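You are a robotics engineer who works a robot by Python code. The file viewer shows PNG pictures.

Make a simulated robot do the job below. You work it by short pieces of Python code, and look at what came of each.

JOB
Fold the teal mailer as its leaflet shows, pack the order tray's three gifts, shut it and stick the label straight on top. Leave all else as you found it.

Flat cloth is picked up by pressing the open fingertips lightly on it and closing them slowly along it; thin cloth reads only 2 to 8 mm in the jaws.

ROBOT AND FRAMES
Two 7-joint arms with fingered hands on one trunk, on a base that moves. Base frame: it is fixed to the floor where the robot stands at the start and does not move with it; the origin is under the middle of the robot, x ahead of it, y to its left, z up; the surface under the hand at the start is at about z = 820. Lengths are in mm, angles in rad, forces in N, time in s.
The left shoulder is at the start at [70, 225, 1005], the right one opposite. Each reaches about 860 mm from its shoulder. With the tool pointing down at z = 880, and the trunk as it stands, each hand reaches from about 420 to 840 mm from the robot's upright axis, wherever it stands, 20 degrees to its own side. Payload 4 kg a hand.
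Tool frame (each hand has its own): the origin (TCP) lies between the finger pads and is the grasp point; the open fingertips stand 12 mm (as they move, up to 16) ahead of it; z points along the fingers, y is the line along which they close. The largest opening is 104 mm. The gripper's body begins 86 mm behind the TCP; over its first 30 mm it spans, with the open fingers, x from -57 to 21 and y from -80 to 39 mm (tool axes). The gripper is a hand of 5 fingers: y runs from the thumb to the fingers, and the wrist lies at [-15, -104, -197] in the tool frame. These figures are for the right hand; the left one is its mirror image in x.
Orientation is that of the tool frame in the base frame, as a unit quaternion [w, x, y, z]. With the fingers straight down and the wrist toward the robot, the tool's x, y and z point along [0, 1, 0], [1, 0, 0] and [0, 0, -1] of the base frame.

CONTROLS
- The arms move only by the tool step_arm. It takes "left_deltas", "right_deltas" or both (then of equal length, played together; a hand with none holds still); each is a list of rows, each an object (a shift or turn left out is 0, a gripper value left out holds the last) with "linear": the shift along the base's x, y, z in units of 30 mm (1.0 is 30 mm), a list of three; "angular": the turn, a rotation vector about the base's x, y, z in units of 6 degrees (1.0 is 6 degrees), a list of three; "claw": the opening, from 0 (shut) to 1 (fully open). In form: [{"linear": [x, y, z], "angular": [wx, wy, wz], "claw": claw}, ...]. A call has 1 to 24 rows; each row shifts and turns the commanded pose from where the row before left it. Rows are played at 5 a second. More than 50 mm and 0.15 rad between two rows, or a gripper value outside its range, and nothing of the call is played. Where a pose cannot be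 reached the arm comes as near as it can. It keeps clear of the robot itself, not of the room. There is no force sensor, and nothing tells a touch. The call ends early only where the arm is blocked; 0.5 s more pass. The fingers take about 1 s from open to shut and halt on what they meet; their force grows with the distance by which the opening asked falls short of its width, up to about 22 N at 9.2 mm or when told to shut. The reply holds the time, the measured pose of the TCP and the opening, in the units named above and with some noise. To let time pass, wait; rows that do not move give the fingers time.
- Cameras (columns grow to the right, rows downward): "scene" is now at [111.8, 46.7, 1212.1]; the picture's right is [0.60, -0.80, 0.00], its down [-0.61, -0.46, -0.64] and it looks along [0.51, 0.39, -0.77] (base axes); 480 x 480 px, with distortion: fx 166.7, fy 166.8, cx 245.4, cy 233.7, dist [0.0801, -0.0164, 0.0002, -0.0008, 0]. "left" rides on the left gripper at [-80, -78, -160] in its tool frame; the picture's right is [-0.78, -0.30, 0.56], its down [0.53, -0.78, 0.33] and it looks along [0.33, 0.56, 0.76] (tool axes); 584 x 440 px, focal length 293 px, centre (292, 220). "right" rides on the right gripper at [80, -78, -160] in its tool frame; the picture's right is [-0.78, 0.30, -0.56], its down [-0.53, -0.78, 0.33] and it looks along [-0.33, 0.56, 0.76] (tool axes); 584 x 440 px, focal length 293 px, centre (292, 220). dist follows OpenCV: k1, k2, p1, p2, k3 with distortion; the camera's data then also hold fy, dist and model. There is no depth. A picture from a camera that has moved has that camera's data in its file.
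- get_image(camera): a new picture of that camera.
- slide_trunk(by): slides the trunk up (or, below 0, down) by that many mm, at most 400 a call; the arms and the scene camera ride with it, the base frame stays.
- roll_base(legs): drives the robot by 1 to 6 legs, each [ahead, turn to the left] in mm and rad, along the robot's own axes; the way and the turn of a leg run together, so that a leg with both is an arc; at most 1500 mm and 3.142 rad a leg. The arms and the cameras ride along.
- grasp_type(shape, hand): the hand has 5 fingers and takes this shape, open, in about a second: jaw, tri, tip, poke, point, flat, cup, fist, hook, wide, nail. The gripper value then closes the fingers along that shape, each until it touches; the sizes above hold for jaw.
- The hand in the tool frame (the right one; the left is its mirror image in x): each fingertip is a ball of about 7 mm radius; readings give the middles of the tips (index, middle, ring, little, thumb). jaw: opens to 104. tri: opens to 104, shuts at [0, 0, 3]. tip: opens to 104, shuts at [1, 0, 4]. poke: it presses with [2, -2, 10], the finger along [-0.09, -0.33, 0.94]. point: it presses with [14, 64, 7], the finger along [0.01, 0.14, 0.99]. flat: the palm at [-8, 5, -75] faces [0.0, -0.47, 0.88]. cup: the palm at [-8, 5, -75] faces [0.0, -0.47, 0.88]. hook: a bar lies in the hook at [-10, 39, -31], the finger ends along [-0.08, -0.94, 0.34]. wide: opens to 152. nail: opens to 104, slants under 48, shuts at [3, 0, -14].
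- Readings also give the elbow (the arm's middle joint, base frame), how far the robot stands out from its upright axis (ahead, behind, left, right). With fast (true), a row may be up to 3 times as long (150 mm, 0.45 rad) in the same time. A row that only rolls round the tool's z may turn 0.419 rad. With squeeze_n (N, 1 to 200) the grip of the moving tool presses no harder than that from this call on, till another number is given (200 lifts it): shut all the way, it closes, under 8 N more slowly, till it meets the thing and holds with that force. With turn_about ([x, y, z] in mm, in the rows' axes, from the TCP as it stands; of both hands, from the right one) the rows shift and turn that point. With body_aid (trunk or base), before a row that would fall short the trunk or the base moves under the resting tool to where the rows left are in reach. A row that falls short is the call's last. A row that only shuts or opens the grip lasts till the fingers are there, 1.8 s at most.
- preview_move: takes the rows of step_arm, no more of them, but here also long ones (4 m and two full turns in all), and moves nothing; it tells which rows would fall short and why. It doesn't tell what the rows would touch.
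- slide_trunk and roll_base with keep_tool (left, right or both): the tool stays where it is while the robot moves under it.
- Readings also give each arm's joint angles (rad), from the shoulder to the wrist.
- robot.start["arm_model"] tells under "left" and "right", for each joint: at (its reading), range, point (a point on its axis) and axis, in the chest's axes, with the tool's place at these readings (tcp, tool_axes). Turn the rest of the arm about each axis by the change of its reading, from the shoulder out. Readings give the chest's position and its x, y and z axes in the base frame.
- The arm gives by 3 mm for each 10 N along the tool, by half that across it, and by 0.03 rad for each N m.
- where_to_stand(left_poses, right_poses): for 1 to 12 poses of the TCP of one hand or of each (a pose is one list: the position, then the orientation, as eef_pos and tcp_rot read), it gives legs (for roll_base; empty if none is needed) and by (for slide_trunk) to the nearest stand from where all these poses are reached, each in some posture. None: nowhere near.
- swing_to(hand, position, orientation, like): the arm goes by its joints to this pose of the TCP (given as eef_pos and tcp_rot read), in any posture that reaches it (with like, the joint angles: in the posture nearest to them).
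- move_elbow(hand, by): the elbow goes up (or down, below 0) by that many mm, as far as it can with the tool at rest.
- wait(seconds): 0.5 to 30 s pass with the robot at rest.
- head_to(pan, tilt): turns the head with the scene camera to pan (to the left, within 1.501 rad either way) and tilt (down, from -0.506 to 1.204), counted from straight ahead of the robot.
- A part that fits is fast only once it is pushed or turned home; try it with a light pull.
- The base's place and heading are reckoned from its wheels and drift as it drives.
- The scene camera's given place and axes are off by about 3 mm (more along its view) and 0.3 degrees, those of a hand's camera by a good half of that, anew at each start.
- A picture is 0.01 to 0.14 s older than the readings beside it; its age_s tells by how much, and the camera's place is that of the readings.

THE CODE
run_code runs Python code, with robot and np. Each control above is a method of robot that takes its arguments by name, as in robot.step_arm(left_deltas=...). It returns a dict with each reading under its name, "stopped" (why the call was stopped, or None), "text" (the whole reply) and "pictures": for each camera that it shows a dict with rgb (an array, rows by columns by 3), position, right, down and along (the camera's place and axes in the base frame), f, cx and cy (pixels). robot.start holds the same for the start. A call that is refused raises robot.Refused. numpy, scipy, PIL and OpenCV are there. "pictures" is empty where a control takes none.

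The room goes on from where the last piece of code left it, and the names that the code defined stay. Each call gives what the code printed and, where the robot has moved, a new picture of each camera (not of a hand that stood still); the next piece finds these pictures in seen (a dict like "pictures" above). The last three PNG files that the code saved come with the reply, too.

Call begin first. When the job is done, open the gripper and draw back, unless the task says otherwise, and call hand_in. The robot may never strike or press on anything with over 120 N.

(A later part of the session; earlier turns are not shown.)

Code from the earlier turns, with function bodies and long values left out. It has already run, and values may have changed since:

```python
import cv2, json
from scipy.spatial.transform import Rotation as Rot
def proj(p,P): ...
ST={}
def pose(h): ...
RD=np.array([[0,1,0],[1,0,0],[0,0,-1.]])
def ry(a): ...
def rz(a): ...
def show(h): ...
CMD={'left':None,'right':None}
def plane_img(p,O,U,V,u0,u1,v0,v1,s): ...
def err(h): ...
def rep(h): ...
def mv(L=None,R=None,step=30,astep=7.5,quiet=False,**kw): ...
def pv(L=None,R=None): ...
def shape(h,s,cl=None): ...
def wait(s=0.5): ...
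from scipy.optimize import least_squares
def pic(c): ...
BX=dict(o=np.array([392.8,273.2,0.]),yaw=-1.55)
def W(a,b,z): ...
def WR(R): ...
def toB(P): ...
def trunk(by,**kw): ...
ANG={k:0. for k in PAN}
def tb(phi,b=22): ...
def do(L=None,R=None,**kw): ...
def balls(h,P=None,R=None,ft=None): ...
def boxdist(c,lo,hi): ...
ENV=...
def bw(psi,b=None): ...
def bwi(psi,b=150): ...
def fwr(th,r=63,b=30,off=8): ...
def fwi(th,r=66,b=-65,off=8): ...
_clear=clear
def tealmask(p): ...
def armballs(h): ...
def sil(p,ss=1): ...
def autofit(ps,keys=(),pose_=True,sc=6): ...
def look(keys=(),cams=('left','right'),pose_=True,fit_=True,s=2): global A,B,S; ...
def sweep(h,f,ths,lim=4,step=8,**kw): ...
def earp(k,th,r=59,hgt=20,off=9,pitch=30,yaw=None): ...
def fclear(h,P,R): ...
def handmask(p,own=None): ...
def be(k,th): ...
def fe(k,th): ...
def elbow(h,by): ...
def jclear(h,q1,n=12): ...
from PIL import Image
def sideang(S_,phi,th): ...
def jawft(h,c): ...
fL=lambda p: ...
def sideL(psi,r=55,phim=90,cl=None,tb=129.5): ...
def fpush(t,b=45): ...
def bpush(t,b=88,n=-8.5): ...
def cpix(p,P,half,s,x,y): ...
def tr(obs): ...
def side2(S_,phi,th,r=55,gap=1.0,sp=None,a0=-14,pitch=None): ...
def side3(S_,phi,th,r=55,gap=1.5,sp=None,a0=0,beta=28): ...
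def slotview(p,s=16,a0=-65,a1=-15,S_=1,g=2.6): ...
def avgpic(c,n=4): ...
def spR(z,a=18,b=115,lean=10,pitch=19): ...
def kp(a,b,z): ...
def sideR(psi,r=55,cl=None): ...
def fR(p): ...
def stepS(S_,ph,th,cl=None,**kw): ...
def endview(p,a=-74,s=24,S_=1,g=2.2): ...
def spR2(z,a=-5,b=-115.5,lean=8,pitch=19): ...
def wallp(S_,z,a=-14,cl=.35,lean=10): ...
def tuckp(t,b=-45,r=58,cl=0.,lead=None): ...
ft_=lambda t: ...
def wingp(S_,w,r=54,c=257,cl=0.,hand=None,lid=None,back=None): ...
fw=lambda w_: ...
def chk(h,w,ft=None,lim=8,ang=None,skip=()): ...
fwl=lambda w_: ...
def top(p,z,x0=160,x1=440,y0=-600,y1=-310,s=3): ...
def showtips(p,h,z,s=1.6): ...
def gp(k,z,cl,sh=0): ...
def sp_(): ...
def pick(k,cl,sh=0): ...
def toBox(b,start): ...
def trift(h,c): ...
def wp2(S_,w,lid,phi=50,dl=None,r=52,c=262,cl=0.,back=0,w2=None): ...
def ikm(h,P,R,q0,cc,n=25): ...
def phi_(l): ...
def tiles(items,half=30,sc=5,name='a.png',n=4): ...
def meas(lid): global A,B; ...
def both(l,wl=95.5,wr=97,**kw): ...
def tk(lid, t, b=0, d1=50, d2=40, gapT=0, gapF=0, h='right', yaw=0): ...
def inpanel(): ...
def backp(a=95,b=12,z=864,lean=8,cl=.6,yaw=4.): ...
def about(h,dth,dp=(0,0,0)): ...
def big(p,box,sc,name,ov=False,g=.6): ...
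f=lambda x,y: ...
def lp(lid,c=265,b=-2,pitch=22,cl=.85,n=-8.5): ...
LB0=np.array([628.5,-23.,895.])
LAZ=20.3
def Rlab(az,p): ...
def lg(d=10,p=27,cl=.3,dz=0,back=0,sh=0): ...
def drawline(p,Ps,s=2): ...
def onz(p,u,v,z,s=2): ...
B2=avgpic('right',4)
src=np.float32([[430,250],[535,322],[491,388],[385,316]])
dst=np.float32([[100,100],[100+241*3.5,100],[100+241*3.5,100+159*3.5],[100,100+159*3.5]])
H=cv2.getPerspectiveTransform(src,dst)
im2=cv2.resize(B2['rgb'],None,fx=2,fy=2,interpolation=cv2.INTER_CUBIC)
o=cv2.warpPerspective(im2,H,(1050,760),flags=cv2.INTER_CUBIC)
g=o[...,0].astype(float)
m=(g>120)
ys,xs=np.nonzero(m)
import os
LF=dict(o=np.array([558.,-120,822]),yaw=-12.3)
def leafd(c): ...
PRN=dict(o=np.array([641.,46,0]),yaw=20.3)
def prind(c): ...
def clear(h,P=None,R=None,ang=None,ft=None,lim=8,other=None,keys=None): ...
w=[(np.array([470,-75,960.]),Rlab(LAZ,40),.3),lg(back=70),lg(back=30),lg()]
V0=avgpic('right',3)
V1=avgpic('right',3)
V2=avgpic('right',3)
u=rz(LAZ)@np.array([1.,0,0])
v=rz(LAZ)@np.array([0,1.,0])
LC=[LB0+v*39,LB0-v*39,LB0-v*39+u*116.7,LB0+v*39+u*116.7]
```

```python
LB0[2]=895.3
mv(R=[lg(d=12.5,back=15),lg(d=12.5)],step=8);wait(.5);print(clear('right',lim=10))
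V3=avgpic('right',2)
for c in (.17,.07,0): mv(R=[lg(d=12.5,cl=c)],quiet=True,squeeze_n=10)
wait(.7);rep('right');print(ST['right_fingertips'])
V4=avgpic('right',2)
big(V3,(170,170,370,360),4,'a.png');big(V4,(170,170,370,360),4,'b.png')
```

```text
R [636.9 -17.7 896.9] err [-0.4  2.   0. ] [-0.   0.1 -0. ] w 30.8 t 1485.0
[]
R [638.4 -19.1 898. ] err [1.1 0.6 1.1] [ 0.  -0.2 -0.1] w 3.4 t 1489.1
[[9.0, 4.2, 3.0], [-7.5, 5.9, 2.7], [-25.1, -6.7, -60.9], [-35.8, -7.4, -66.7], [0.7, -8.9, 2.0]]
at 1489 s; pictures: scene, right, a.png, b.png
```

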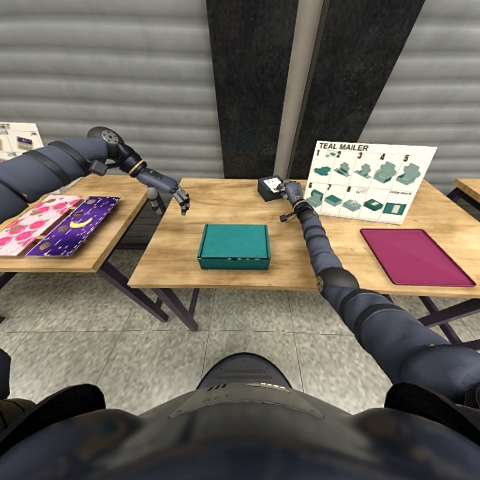

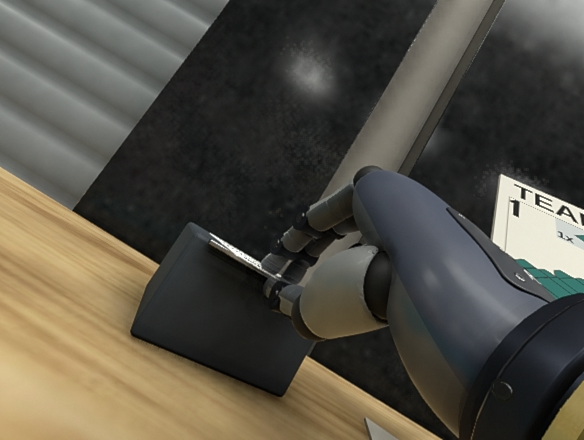

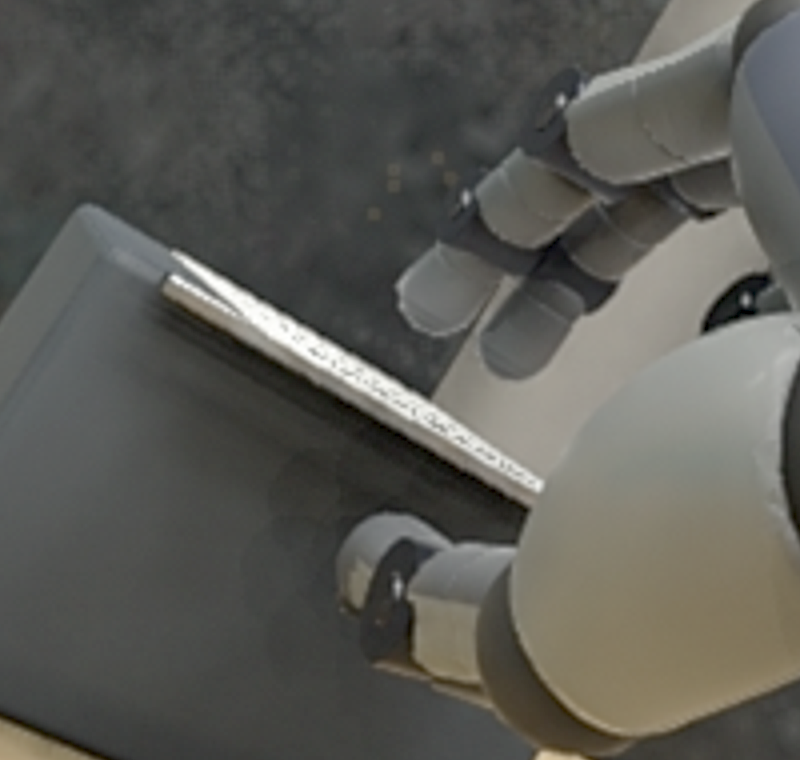

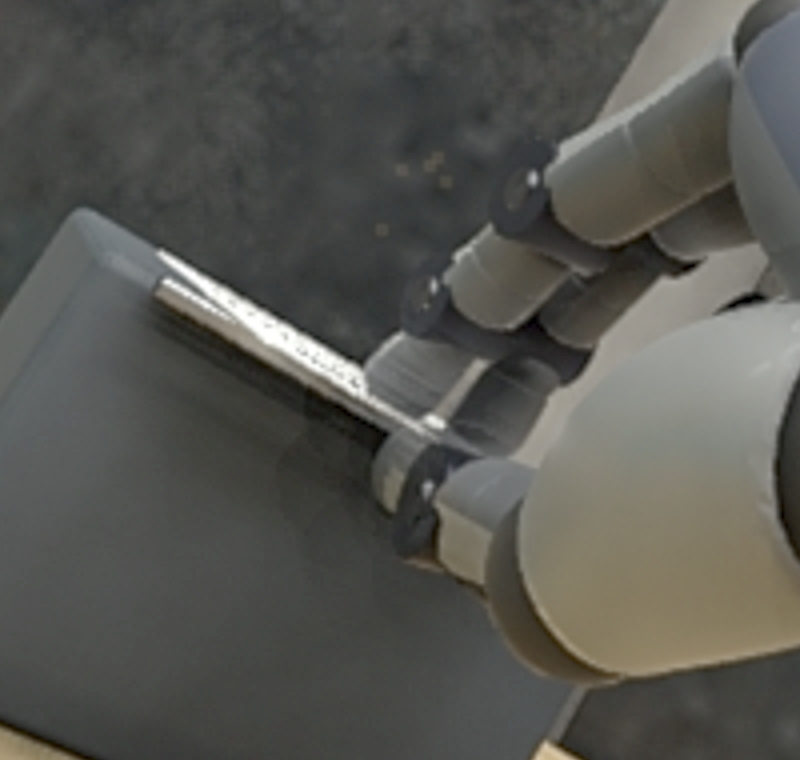

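```python
for dz,p_,bk in ((4,27,0),(10,26,1),(20,24,3)):
    mv(R=[lg(d=12.5,cl=0,dz=dz,p=p_,back=bk)],step=3,quiet=True);wait(.5);e=err('right')[0];print(dz,e.round(1),sp_())
    if np.linalg.norm(e)>4: break
V5=avgpic('right',2);big(V5,(140,150,370,380),4,'a.png');A=pic('left');big(A,(0,0,300,260),3,'b.png',g=.8)
```

```text
4 [ 0.1 -0.1 -0.2] 13.8
10 [ 0.1  0.1 -0.6] 13.2
20 [0.2 0.1 1.2] 11.8
at 1494 s; pictures: scene, right, a.png, b.png
```

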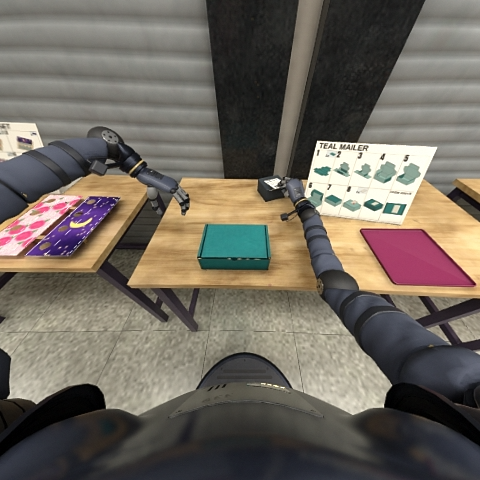

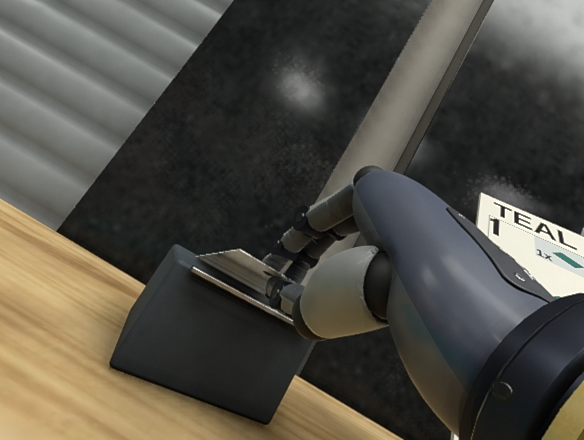

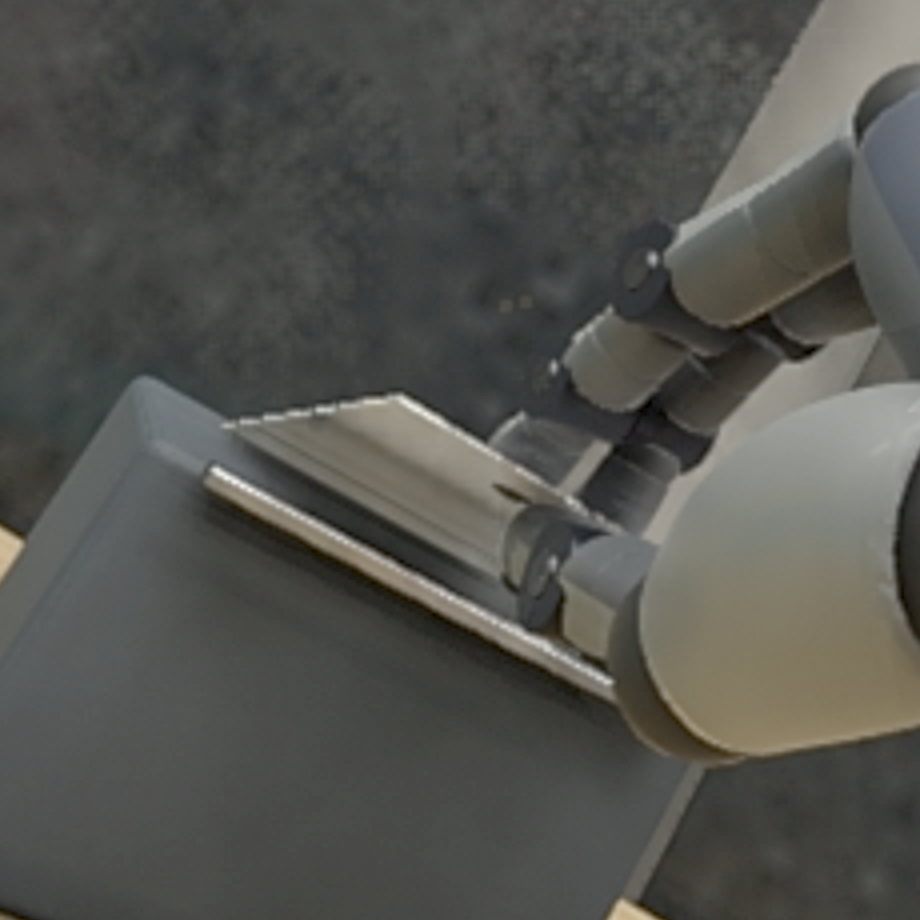

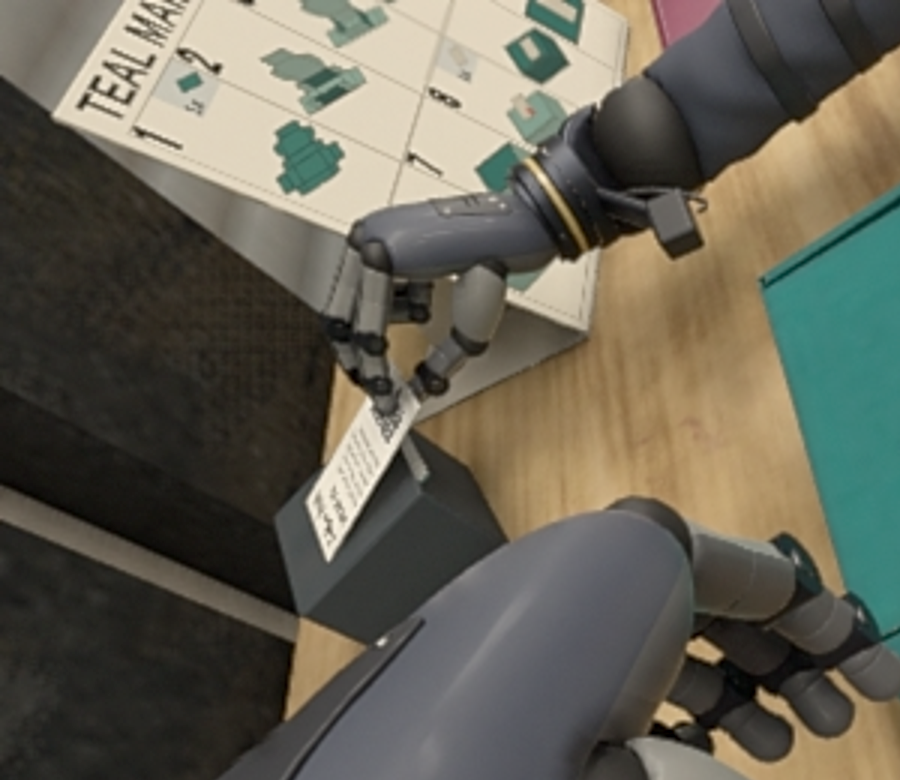

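```python
mv(R=[lg(d=12.5,cl=0,dz=30,p=22,back=6)],step=3,quiet=True,squeeze_n=6);print(sp_())
mv(R=[lg(d=12.5,cl=0,dz=50,p=20,back=12),lg(d=12.5,cl=0,dz=70,p=20,back=25)],step=4,quiet=True);wait(1);print(sp_(),ST['right_fingertips'])
V5=avgpic('right',2);big(V5,(140,150,370,380),4,'a.png');A=pic('left');big(A,(0,0,300,260),3,'b.png',g=.8)
```

```text
13.0
12.1 [[9.2, 4.3, 4.5], [-8.2, 3.8, 3.2], [-25.0, -4.0, -65.9], [-37.6, -5.9, -70.3], [0.2, -8.1, 2.7]]
at 1499 s; pictures: scene, right, a.png, b.png
```

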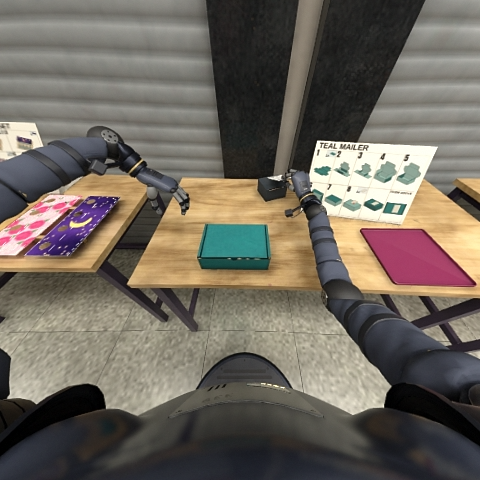

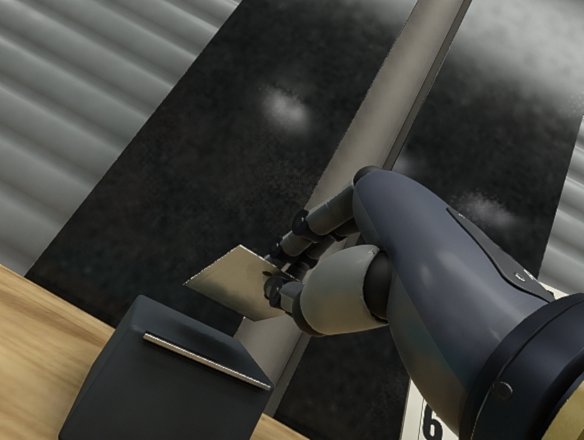

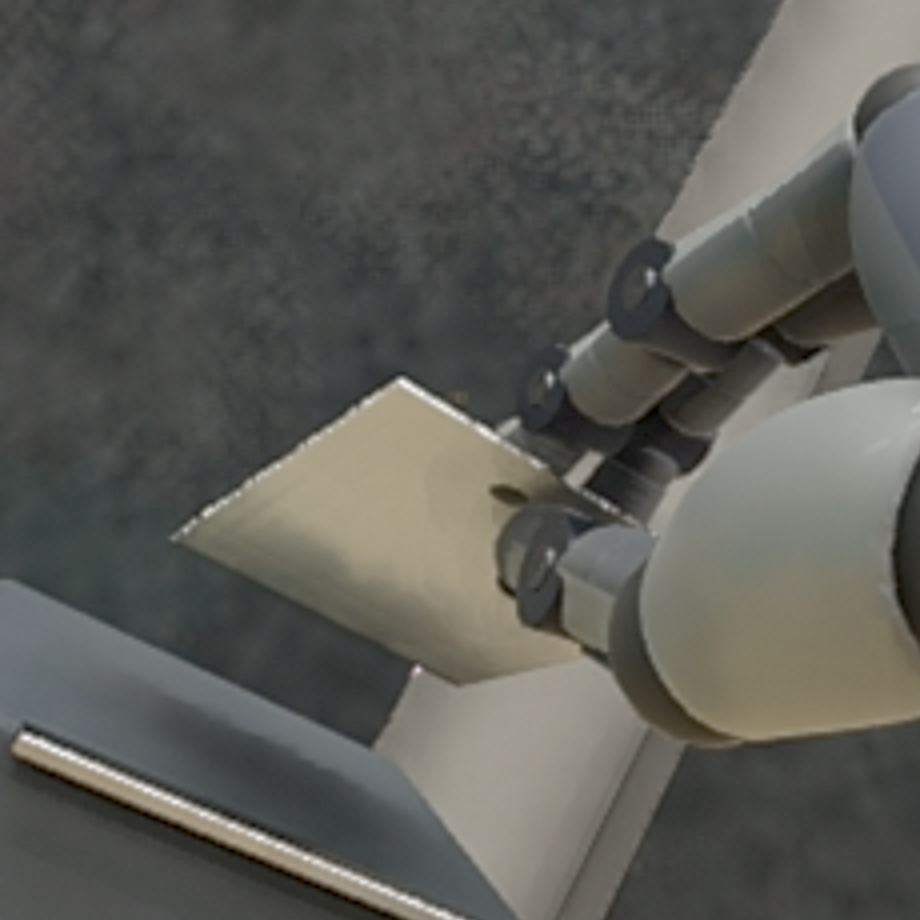

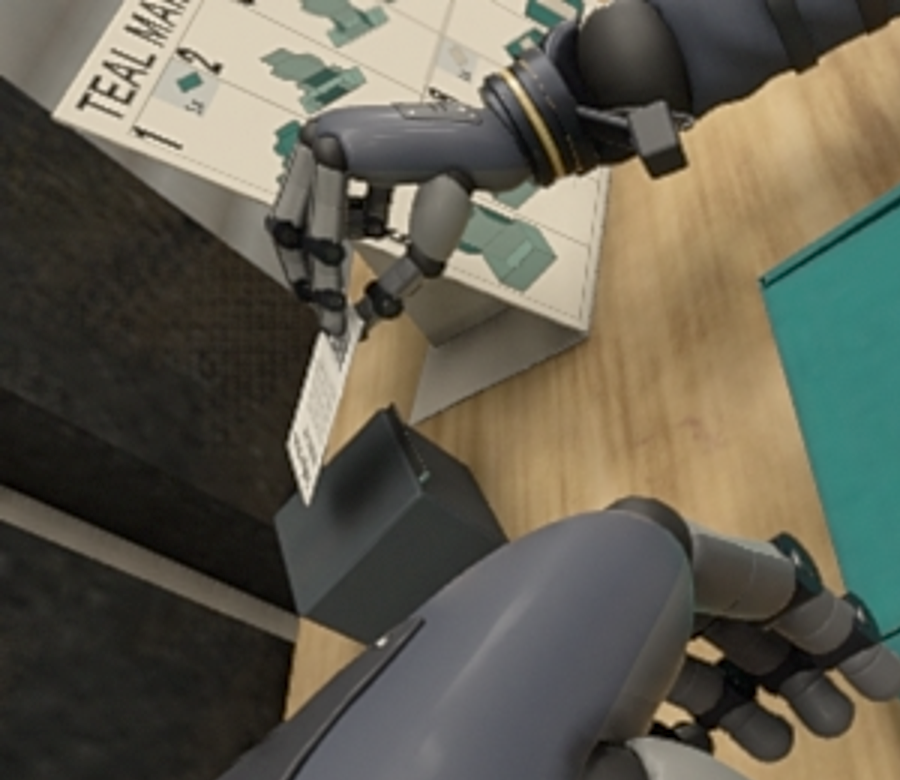

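```python
LW,LLn=77.5,116.3
LCO={'nl':(0,LW/2),'nr':(0,-LW/2),'fr':(LLn,-LW/2),'fl':(LLn,LW/2)}
LX=np.array([0,0,-9.,0,0,0])
def labc(k,P=None,R=None,x=None):
    if P is None: P,R=pose('right')
    x=LX if x is None else x
    l,w_=LCO[k] if isinstance(k,str) else k
    return P+R@(x[:3]+Rot.from_rotvec(np.radians(x[3:])).as_matrix()@np.array([w_,0,l]))
def labfit(obs):
    global LX
    P,R=pose('right')
    def rs(x):
        n=Rot.from_rotvec(np.radians(x[3:])).as_matrix()[:,1]
        return np.concatenate([proj(p,labc(k,P,R,x))-np.array([u,v]) for p,k,u,v in obs]+[[.7*(n@(np.array([0,-2,3.])-x[:3]))]])
    r=least_squares(rs,LX);LX=r.x;print('label in tool',LX.round(1),'res',r.fun.round(1))
labfit([(V5,'nl',239.9,243.9),(V5,'fl',182.1,284.6),(V5,'fr',255.1,321.1),(A,'fl',102,168.3),(A,'fr',95.3,148)])
w=[(np.array([520,-45,985.]),Rlab(17,20),0),(np.array([330,0,990.]),Rlab(8,20),0),(W(-48,-21,985),Rlab(0,20),0)]
chk('right',w,lim=15)
do(R=w,step=14,astep=3);wait(.7);show('right');print(sp_())
V6=avgpic('right',2);big(V6,(140,150,370,380),4,'a.png')
```

```text
label in tool [ -0.3  -1.4 -11.8   2.    0.   -0.5] res [ 0.1  0.1 -1.2  0.3 -0.1  0.8 -1.4 -1.  -1.1 -1.1 -0.1]
right clear []
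PV ['every row is in reach']
R [275.1 165.8 984.3] err [ 0.1 -0.6 -0.7] [-0.   0.   0.5] w 0.0 t 1506.5
right P [275.3 165.9 984.5] y [0.34 0.   0.94] z [ 0.94  0.01 -0.34] w 0.0 q [ 0.04  0.09 -0.96  2.11 -1.49 -0.93  1.17] el [-100.6, -87.4, 825.1]
11.8
at 1507 s; pictures: scene, right, a.png
```

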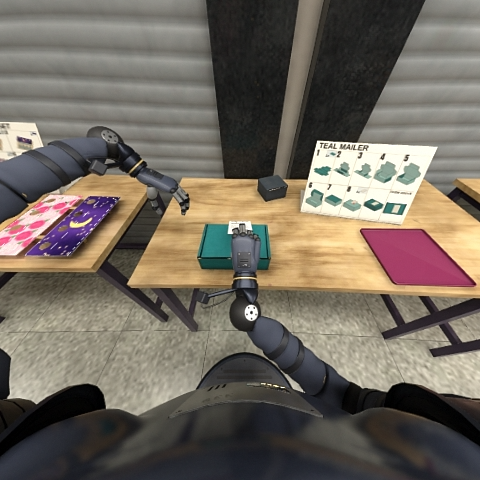

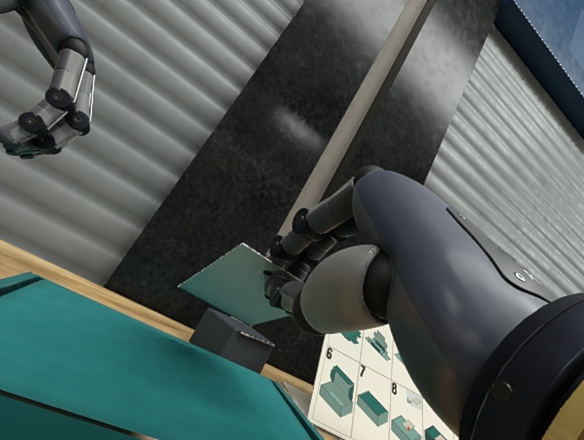

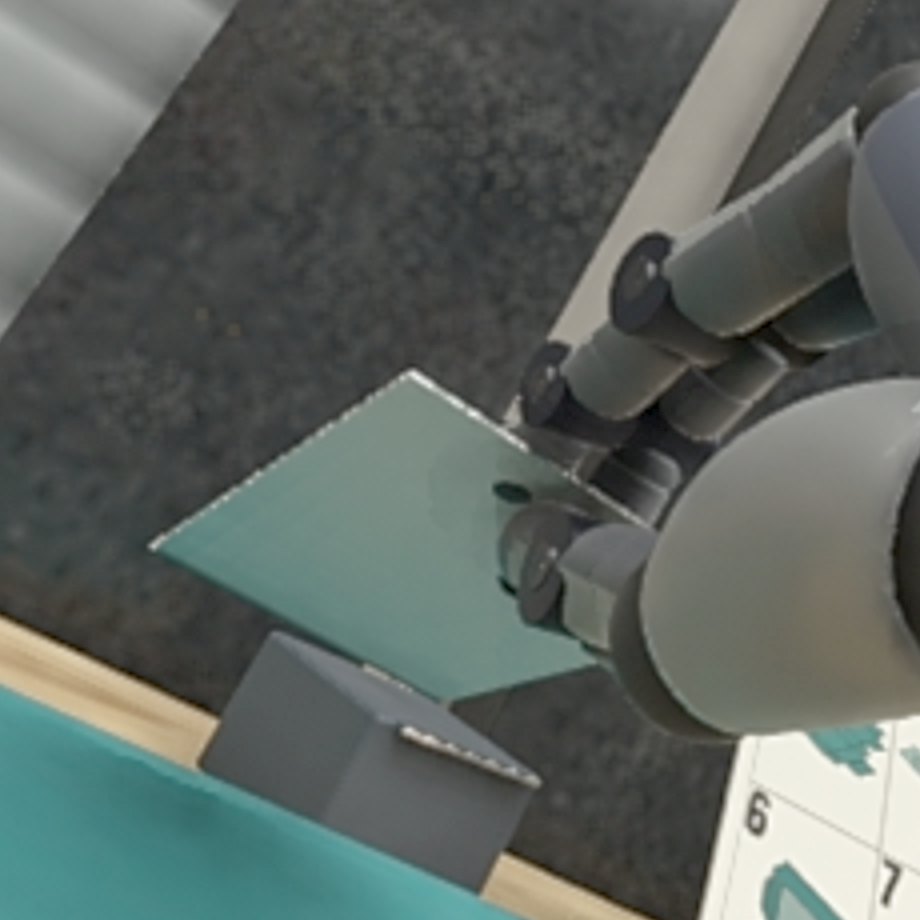

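```python
shape('left','tip',.38);print(ST['left_fingertips'])
RLp=WR(rz(-90)@RD)
w=[(W(70,125,975),RLp,.38)]
print(clear('left',w[0][0],w[0][1],lim=25,other=balls('right')))
do(L=w,step=18)
mv(R=[(W(-48,-21,965),Rlab(0,19),0)],step=6);wait(.7)
A=avgpic('left',4);B=avgpic('right',3)
Image.fromarray(A['rgb']).resize((1168,880),Image.BICUBIC).save('a.png');big(B,(140,150,370,380),4,'b.png')
```

```text
[[-0.6, 26.1, 4.3], [8.8, -5.0, -46.6], [24.7, -6.6, -55.7], [37.0, -8.5, -60.7], [0.1, -27.0, 2.6]]
[]
PV ['every row is in reach']
L [392.5 314.  976.3] err [-0.7  1.8  1.3] [0.1 0.3 0.2] w 38.1 t 1511.8
R [274.4 164.8 965.7] err [-0.6 -1.6  0.7] [-0.1 -0.1  0. ] w 0.2 t 1513.0
at 1514 s; pictures: scene, right, left, a.png, b.png
```

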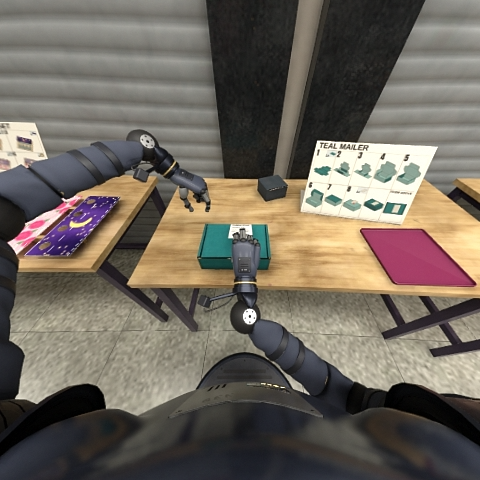

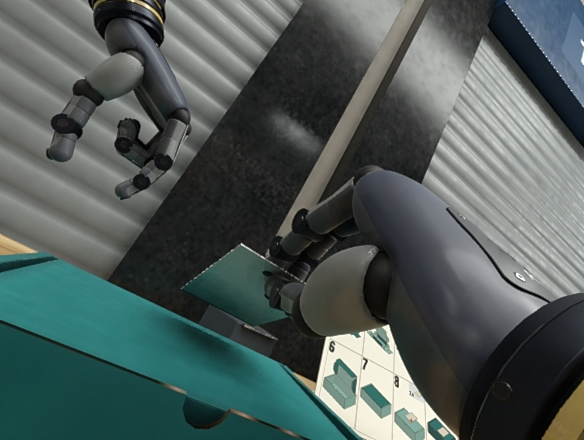

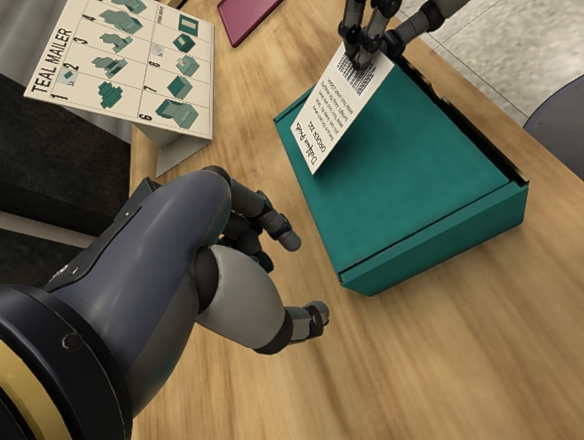

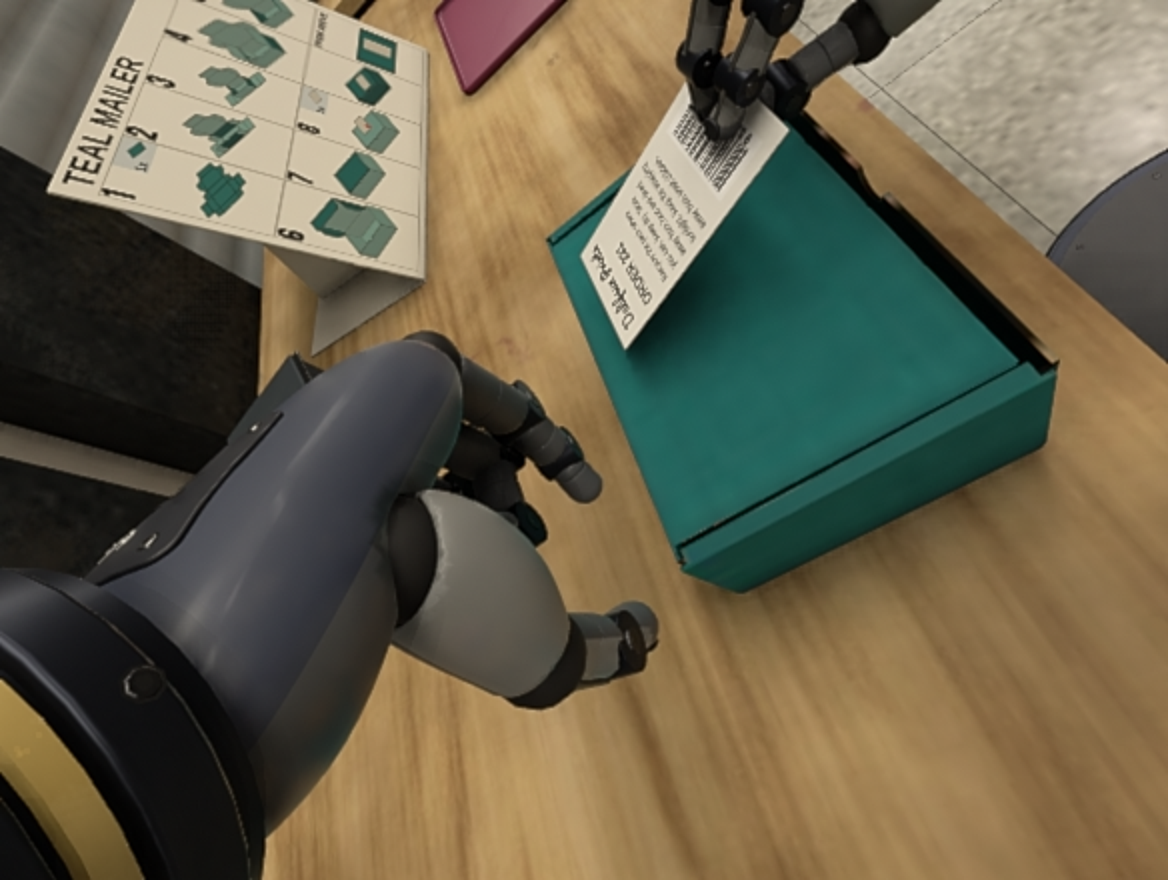

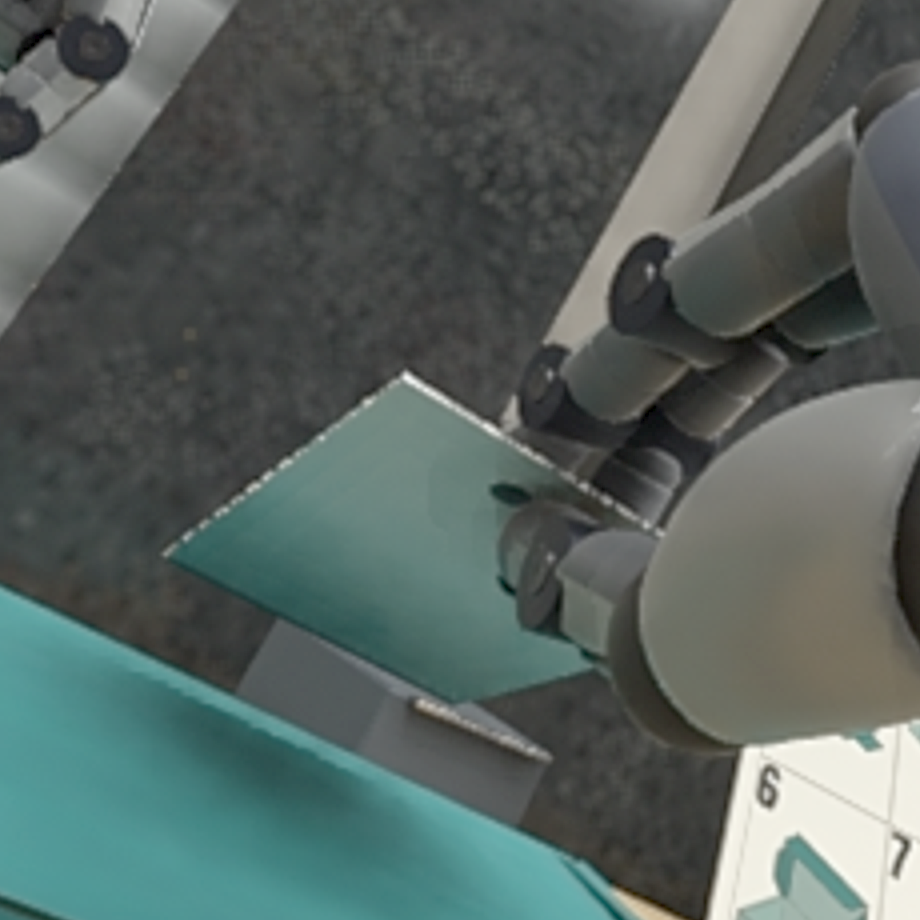

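```python
h2=lambda u,v:((u+.5)/2-.5,(v+.5)/2-.5)
obsA=[(A,'fl',*h2(626,349)),(A,'fr',*h2(581,258)),(A,'nl',*h2(790,130)),(A,'nr',*h2(685,85))]
labfit(obsA+[(B,'nl',241.1,242.6),(B,'fl',180.4,288.4),(B,'fr',253.9,325.9)])
print({k:toB(labc(k)).round(1) for k in LCO})
# label pose from the left picture alone (PnP with known size)
def pnp(obs):
    P,R=pose('right');r=least_squares(lambda x:np.concatenate([proj(p,labc(k,P,R,x))-np.array([u,v]) for p,k,u,v in obs]),LX);return {k:toB(labc(k,P,R,r.x)).round(1) for k in LCO},r.fun.round(1)
print(pnp(obsA))
for n,u,v,z in (('lid BL',678,548,900),('lid FL',1020,363,898),('spine BL',683,572,902),('spine FL',1057,371,902),('back R',547,240,900),('bot BL',741,593,820),('bot FL',1047,440,820)): print(n,toB(onz(A,u,v,z)).round(1))
def topB(p,z,s=4,a0=-100,a1=100,b0=-140,b1=140):
    Q=WR(np.eye(3));im=plane_img(p,W(0,0,z),-Q[:,1],Q[:,0],-b1,-b0,a0,a1,s).copy()
    for a in range(a0,a1+1,20): cv2.line(im,(0,int((a1-a)*s)),(10,int((a1-a)*s)),(255,255,0),1);cv2.putText(im,str(a),(12,int((a1-a)*s)+4),0,.4,(255,255,0))
    for b in range(b0,b1+1,20): cv2.line(im,(int((b1-b)*s),0),(int((b1-b)*s),10),(255,255,0),1);cv2.putText(im,str(b),(int((b1-b)*s)-12,24),0,.4,(255,255,0))
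    return Image.fromarray((255*(im/255.)**.75).astype(np.uint8))
topB(A,899).save('a.png')
```

```text
label in tool [-1.6 -2.  -5.5  3.9  1.6  2.1] res [ -4.6   4.6  -3.8   4.3  -3.9   1.5   7.1 -13.9   1.    3.7  -2.6  -0.8  -4.5   1.8   0.4]
{'nl': array([-55.2,  14.9, 967.5]), 'nr': array([-53.8, -62.5, 964.3]), 'fr': array([ 53.4, -58.6, 919.2]), 'fl': array([ 51.9,  18.8, 922.5])}
({'nl': array([-63.8, -16.7, 938.5]), 'nr': array([-52. , -93.3, 937.2]), 'fr': array([ 58. , -75.9, 903.9]), 'fl': array([ 46.3,   0.7, 905.2])}, array([ 2.5, -3.2, -3.6,  5.1, -2.9,  1.6,  4.2, -3.1]))
lid BL [ 69.2 110.1 900. ]
lid FL [-77.2 111.3 898. ]
spine BL [ 70.7 121.4 902. ]
spine FL [-82.3 121.8 902. ]
back R [  67.7 -119.3  900. ]
bot BL [ 72.6 117.9 820. ]
bot FL [-85.6 118.8 820. ]
at 1514 s; pictures: a.png
```

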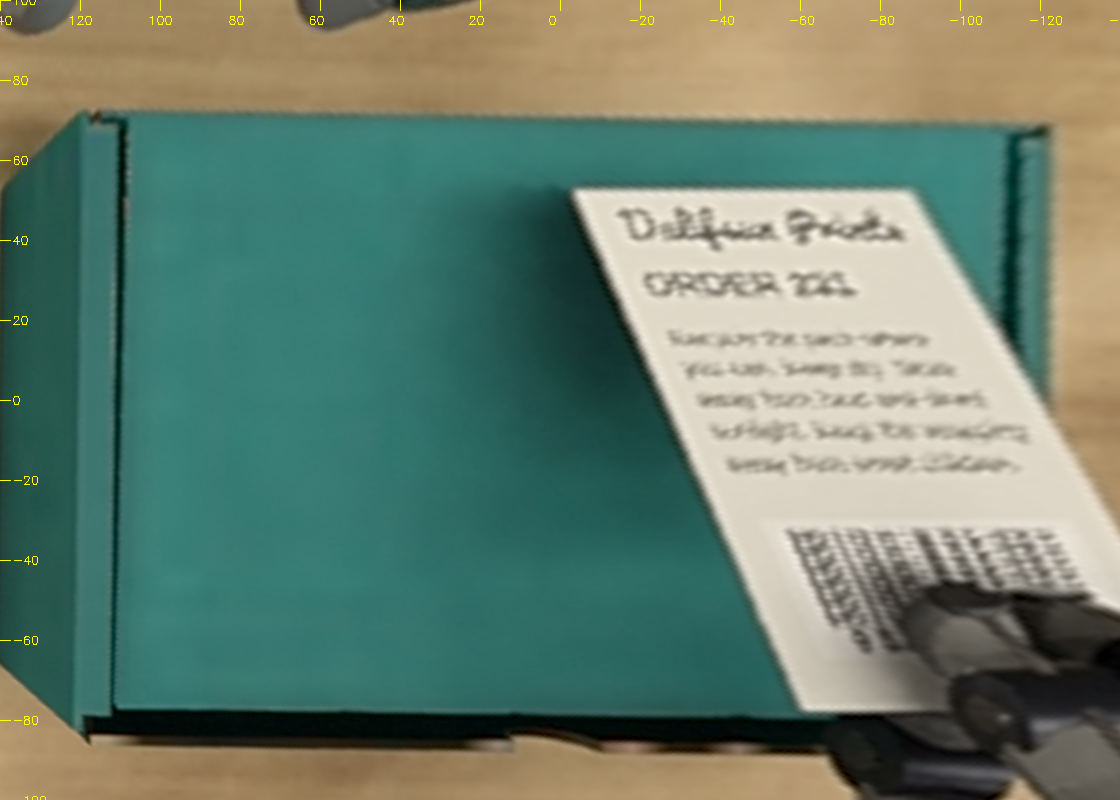

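```python
BX['o']=W(-5,0,0);BX['o'][2]=0;BX['yaw']-=0.7;ANG.update(back=90.5,lid=90)
obsA=obsA[:3]
labfit(obsA+[(B,'nl',241.1,242.6),(B,'fl',180.4,288.4),(B,'fr',253.9,325.9)])
print({k:toB(labc(k)).round(1) for k in LCO});print(toB(pose('right')[0]),clear('right',lim=40)[:4])
```

```text
label in tool [  0.9  -0.9 -10.3   4.6  -0.2   0.6] res [-1.8  1.4 -1.6 -0.8  1.3 -1.2  0.  -0.3 -0.9  0.6 -0.2  1.3 -0. ]
{'nl': array([-53.8,  16.7, 968.7]), 'nr': array([-53. , -60.8, 968.2]), 'fr': array([ 53.7, -59.4, 921.9]), 'fl': array([ 52.9,  18.1, 922.4])}
[-43.3351898  -22.70950372 966.        ] [(31, 'tmcp', 'front'), (34, 'tIP', 'front'), (34, 'tIP', 'lid'), (34, 'tIP', 'tuck')]
at 1514 s; pictures: none, as the robot has not moved
```

```python
P,R=CMD['right'];Q=WR(np.eye(3))
Rn=rz(-0.6)@R;Pn=P+Q@np.array([3.5,0.8,-17])
mv(R=[(Pn,Rn,0)],step=4);wait(.7)
A=avgpic('left',3);B=avgpic('right',3)
tiles([(A,labc('fl')),(A,labc('fr')),(A,labc('nl')),(B,labc('nl')),(B,labc('fl')),(B,labc('fr'))],half=15,sc=10,n=3,name='b.png')
topB(A,899).save('a.png')
```

```text
R [279.2 168.4 948.5] err [0.7 1.3 0.5] [-0.1 -0.1  0.4] w 0.2 t 1515.1
at 1516 s; pictures: scene, right, b.png, a.png
```

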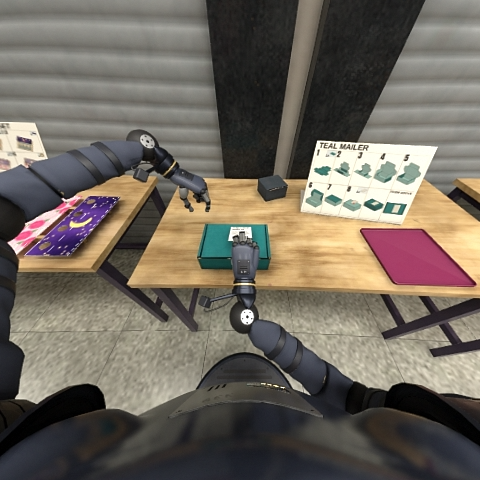

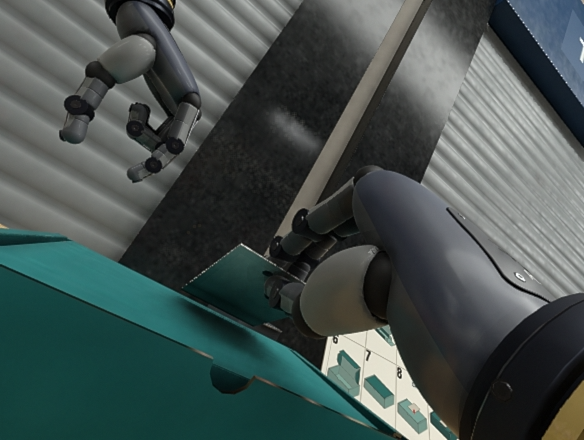

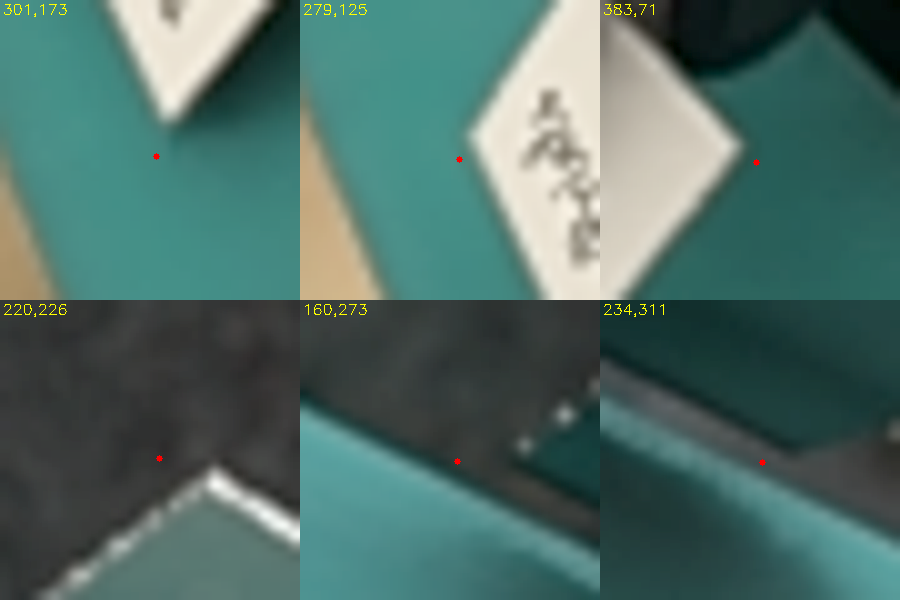

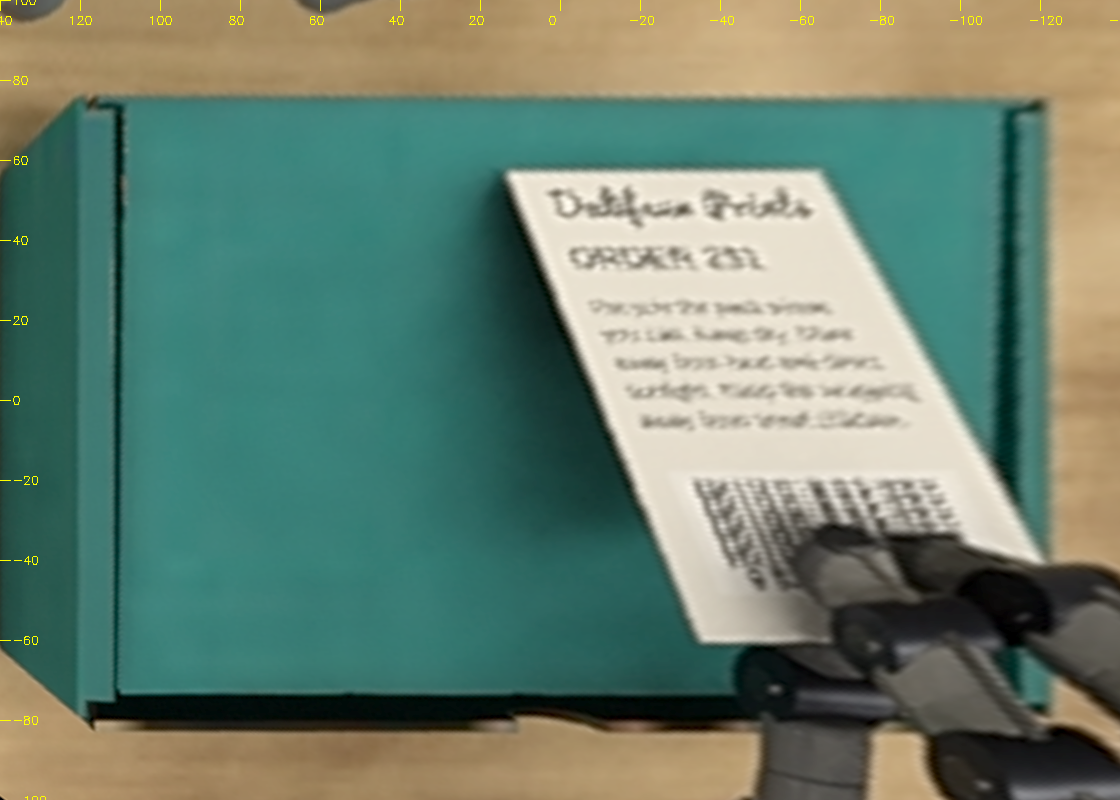

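```python
P,R=CMD['right']
mv(R=[(P+[0,0,-9],R,0)],step=2);wait(.7);print(clear('right',lim=12)[:4])
A=avgpic('left',3);B=avgpic('right',3)
big(B,(140,190,370,400),4,'b.png');topB(A,899).save('a.png')
```

```text
R [278.8 167.9 938.5] err [ 0.3  0.8 -0.5] [-0.1  0.   0.3] w 0.0 t 1517.2
[(6, 'tIP', 'lid'), (6, 'tmcp', 'front'), (8, 'tIP', 'tuck'), (12, 'tIP', 'front')]
at 1518 s; pictures: scene, right, b.png, a.png
```

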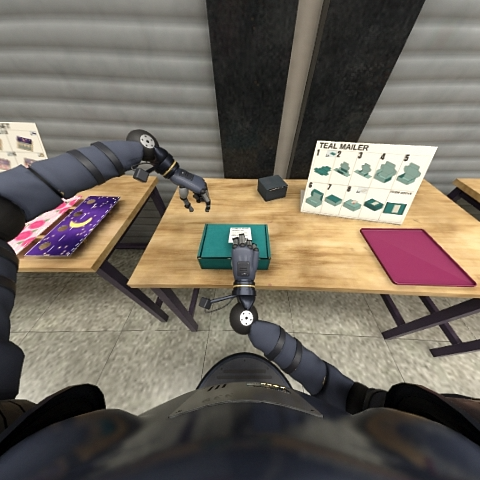

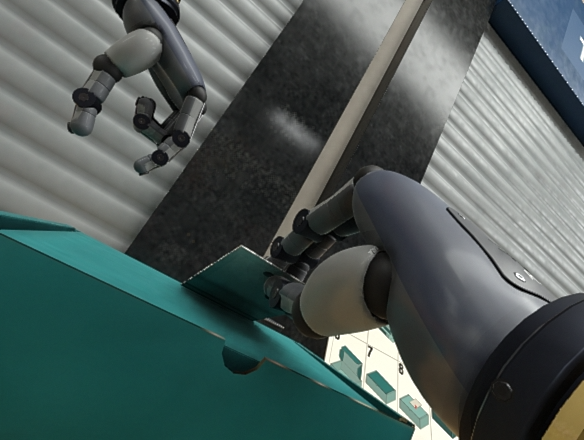

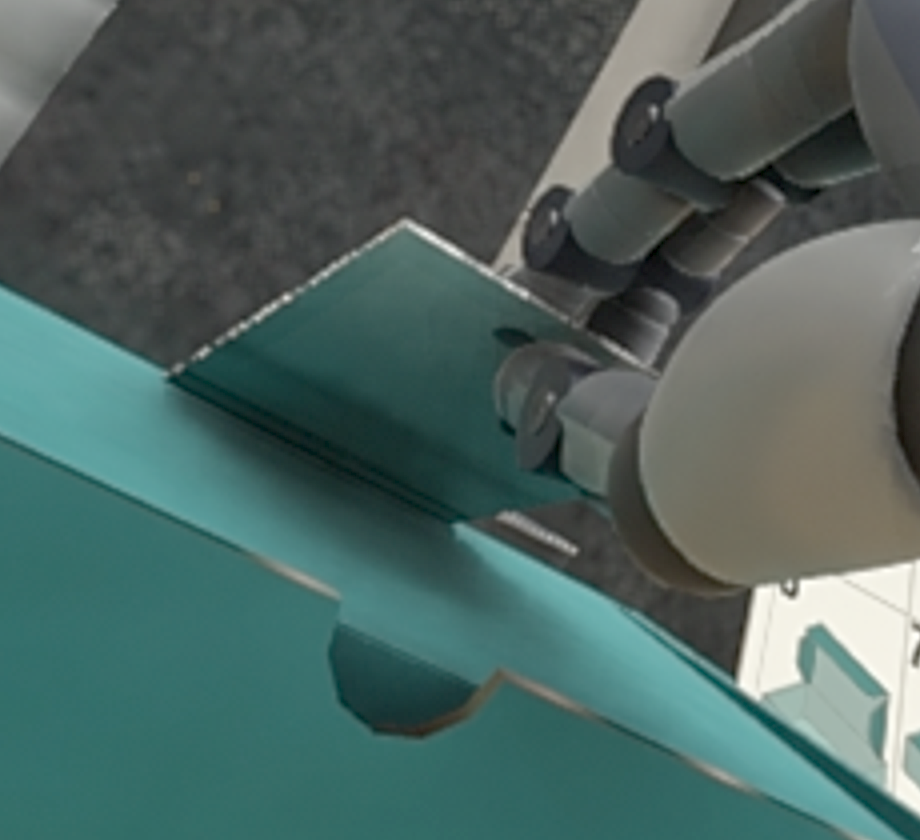

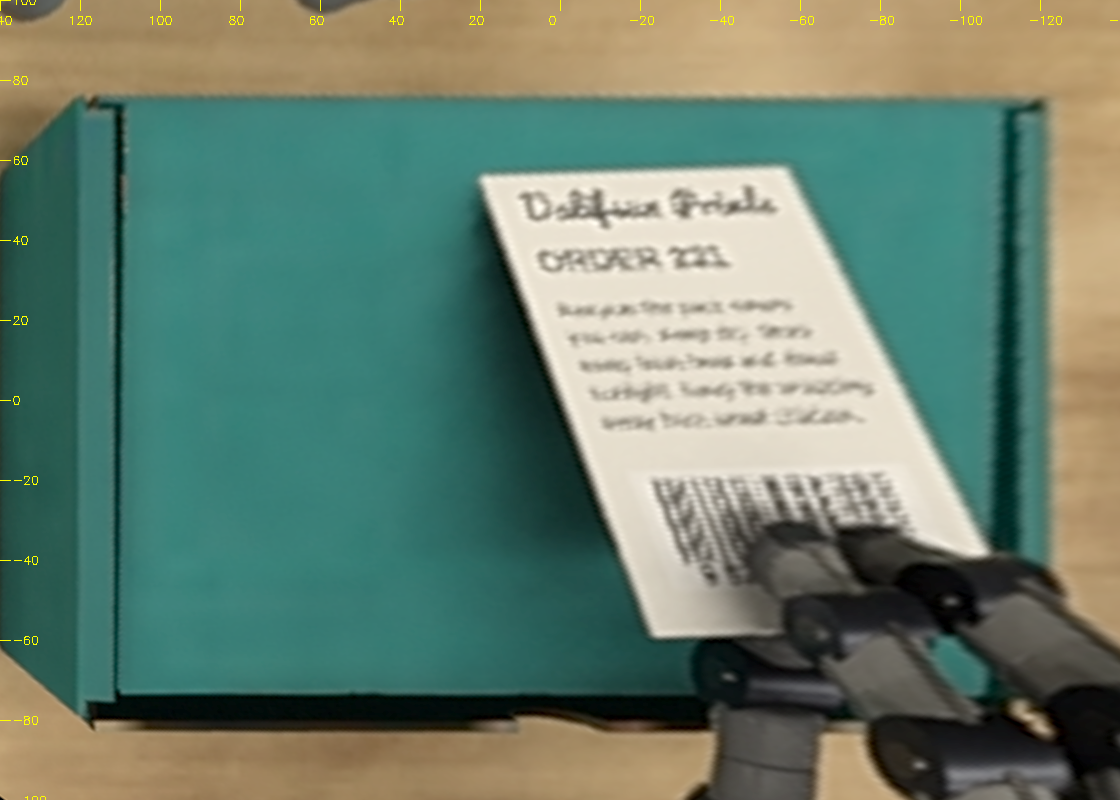

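```python
def edgefit(p,z=899,s=4,bl=(-50,10)):
    Q=WR(np.eye(3));im=plane_img(p,W(0,0,z),-Q[:,1],Q[:,0],-140,140,-100,100,s).astype(float);r=im[...,0]
    def ed(b0,b1,a0,a1):
        o=[]
        for b in np.arange(b0,b1,1.):
            c=r[int((100-a1)*s):int((100-a0)*s),int((140-b)*s)];g=np.abs(np.diff(c))**2;k=g.argmax();lo,hi=max(k-4,0),k+5;o.append((b,a1-((np.arange(len(g))[lo:hi]*g[lo:hi]).sum()/g[lo:hi].sum()+1)/s))
        o=np.array(o);m,c=np.polyfit(o[:,0],o[:,1],1);return round(-np.degrees(np.arctan(m)),2),round(c+m*-21,1)
    return dict(back=ed(-90,90,70,84),far=ed(*bl,52.5,65))
print(edgefit(A))
P,R=CMD['right']
mv(R=[(P+[.5,0,0],rz(-1.7)@R,0)],step=2);wait(.7)
A=avgpic('left',3);print(edgefit(A));topB(A,899).save('a.png')
```

```text
{'back': (np.float64(-0.17), np.float64(75.8)), 'far': (np.float64(1.7), np.float64(57.3))}
R [279.1 168.4 938.7] err [ 0.1  1.3 -0.3] [-0.1 -0.1 -0.1] w 0.0 t 1518.5
{'back': (np.float64(-0.17), np.float64(75.8)), 'far': (np.float64(0.06), np.float64(57.5))}
at 1519 s; pictures: scene, a.png
```

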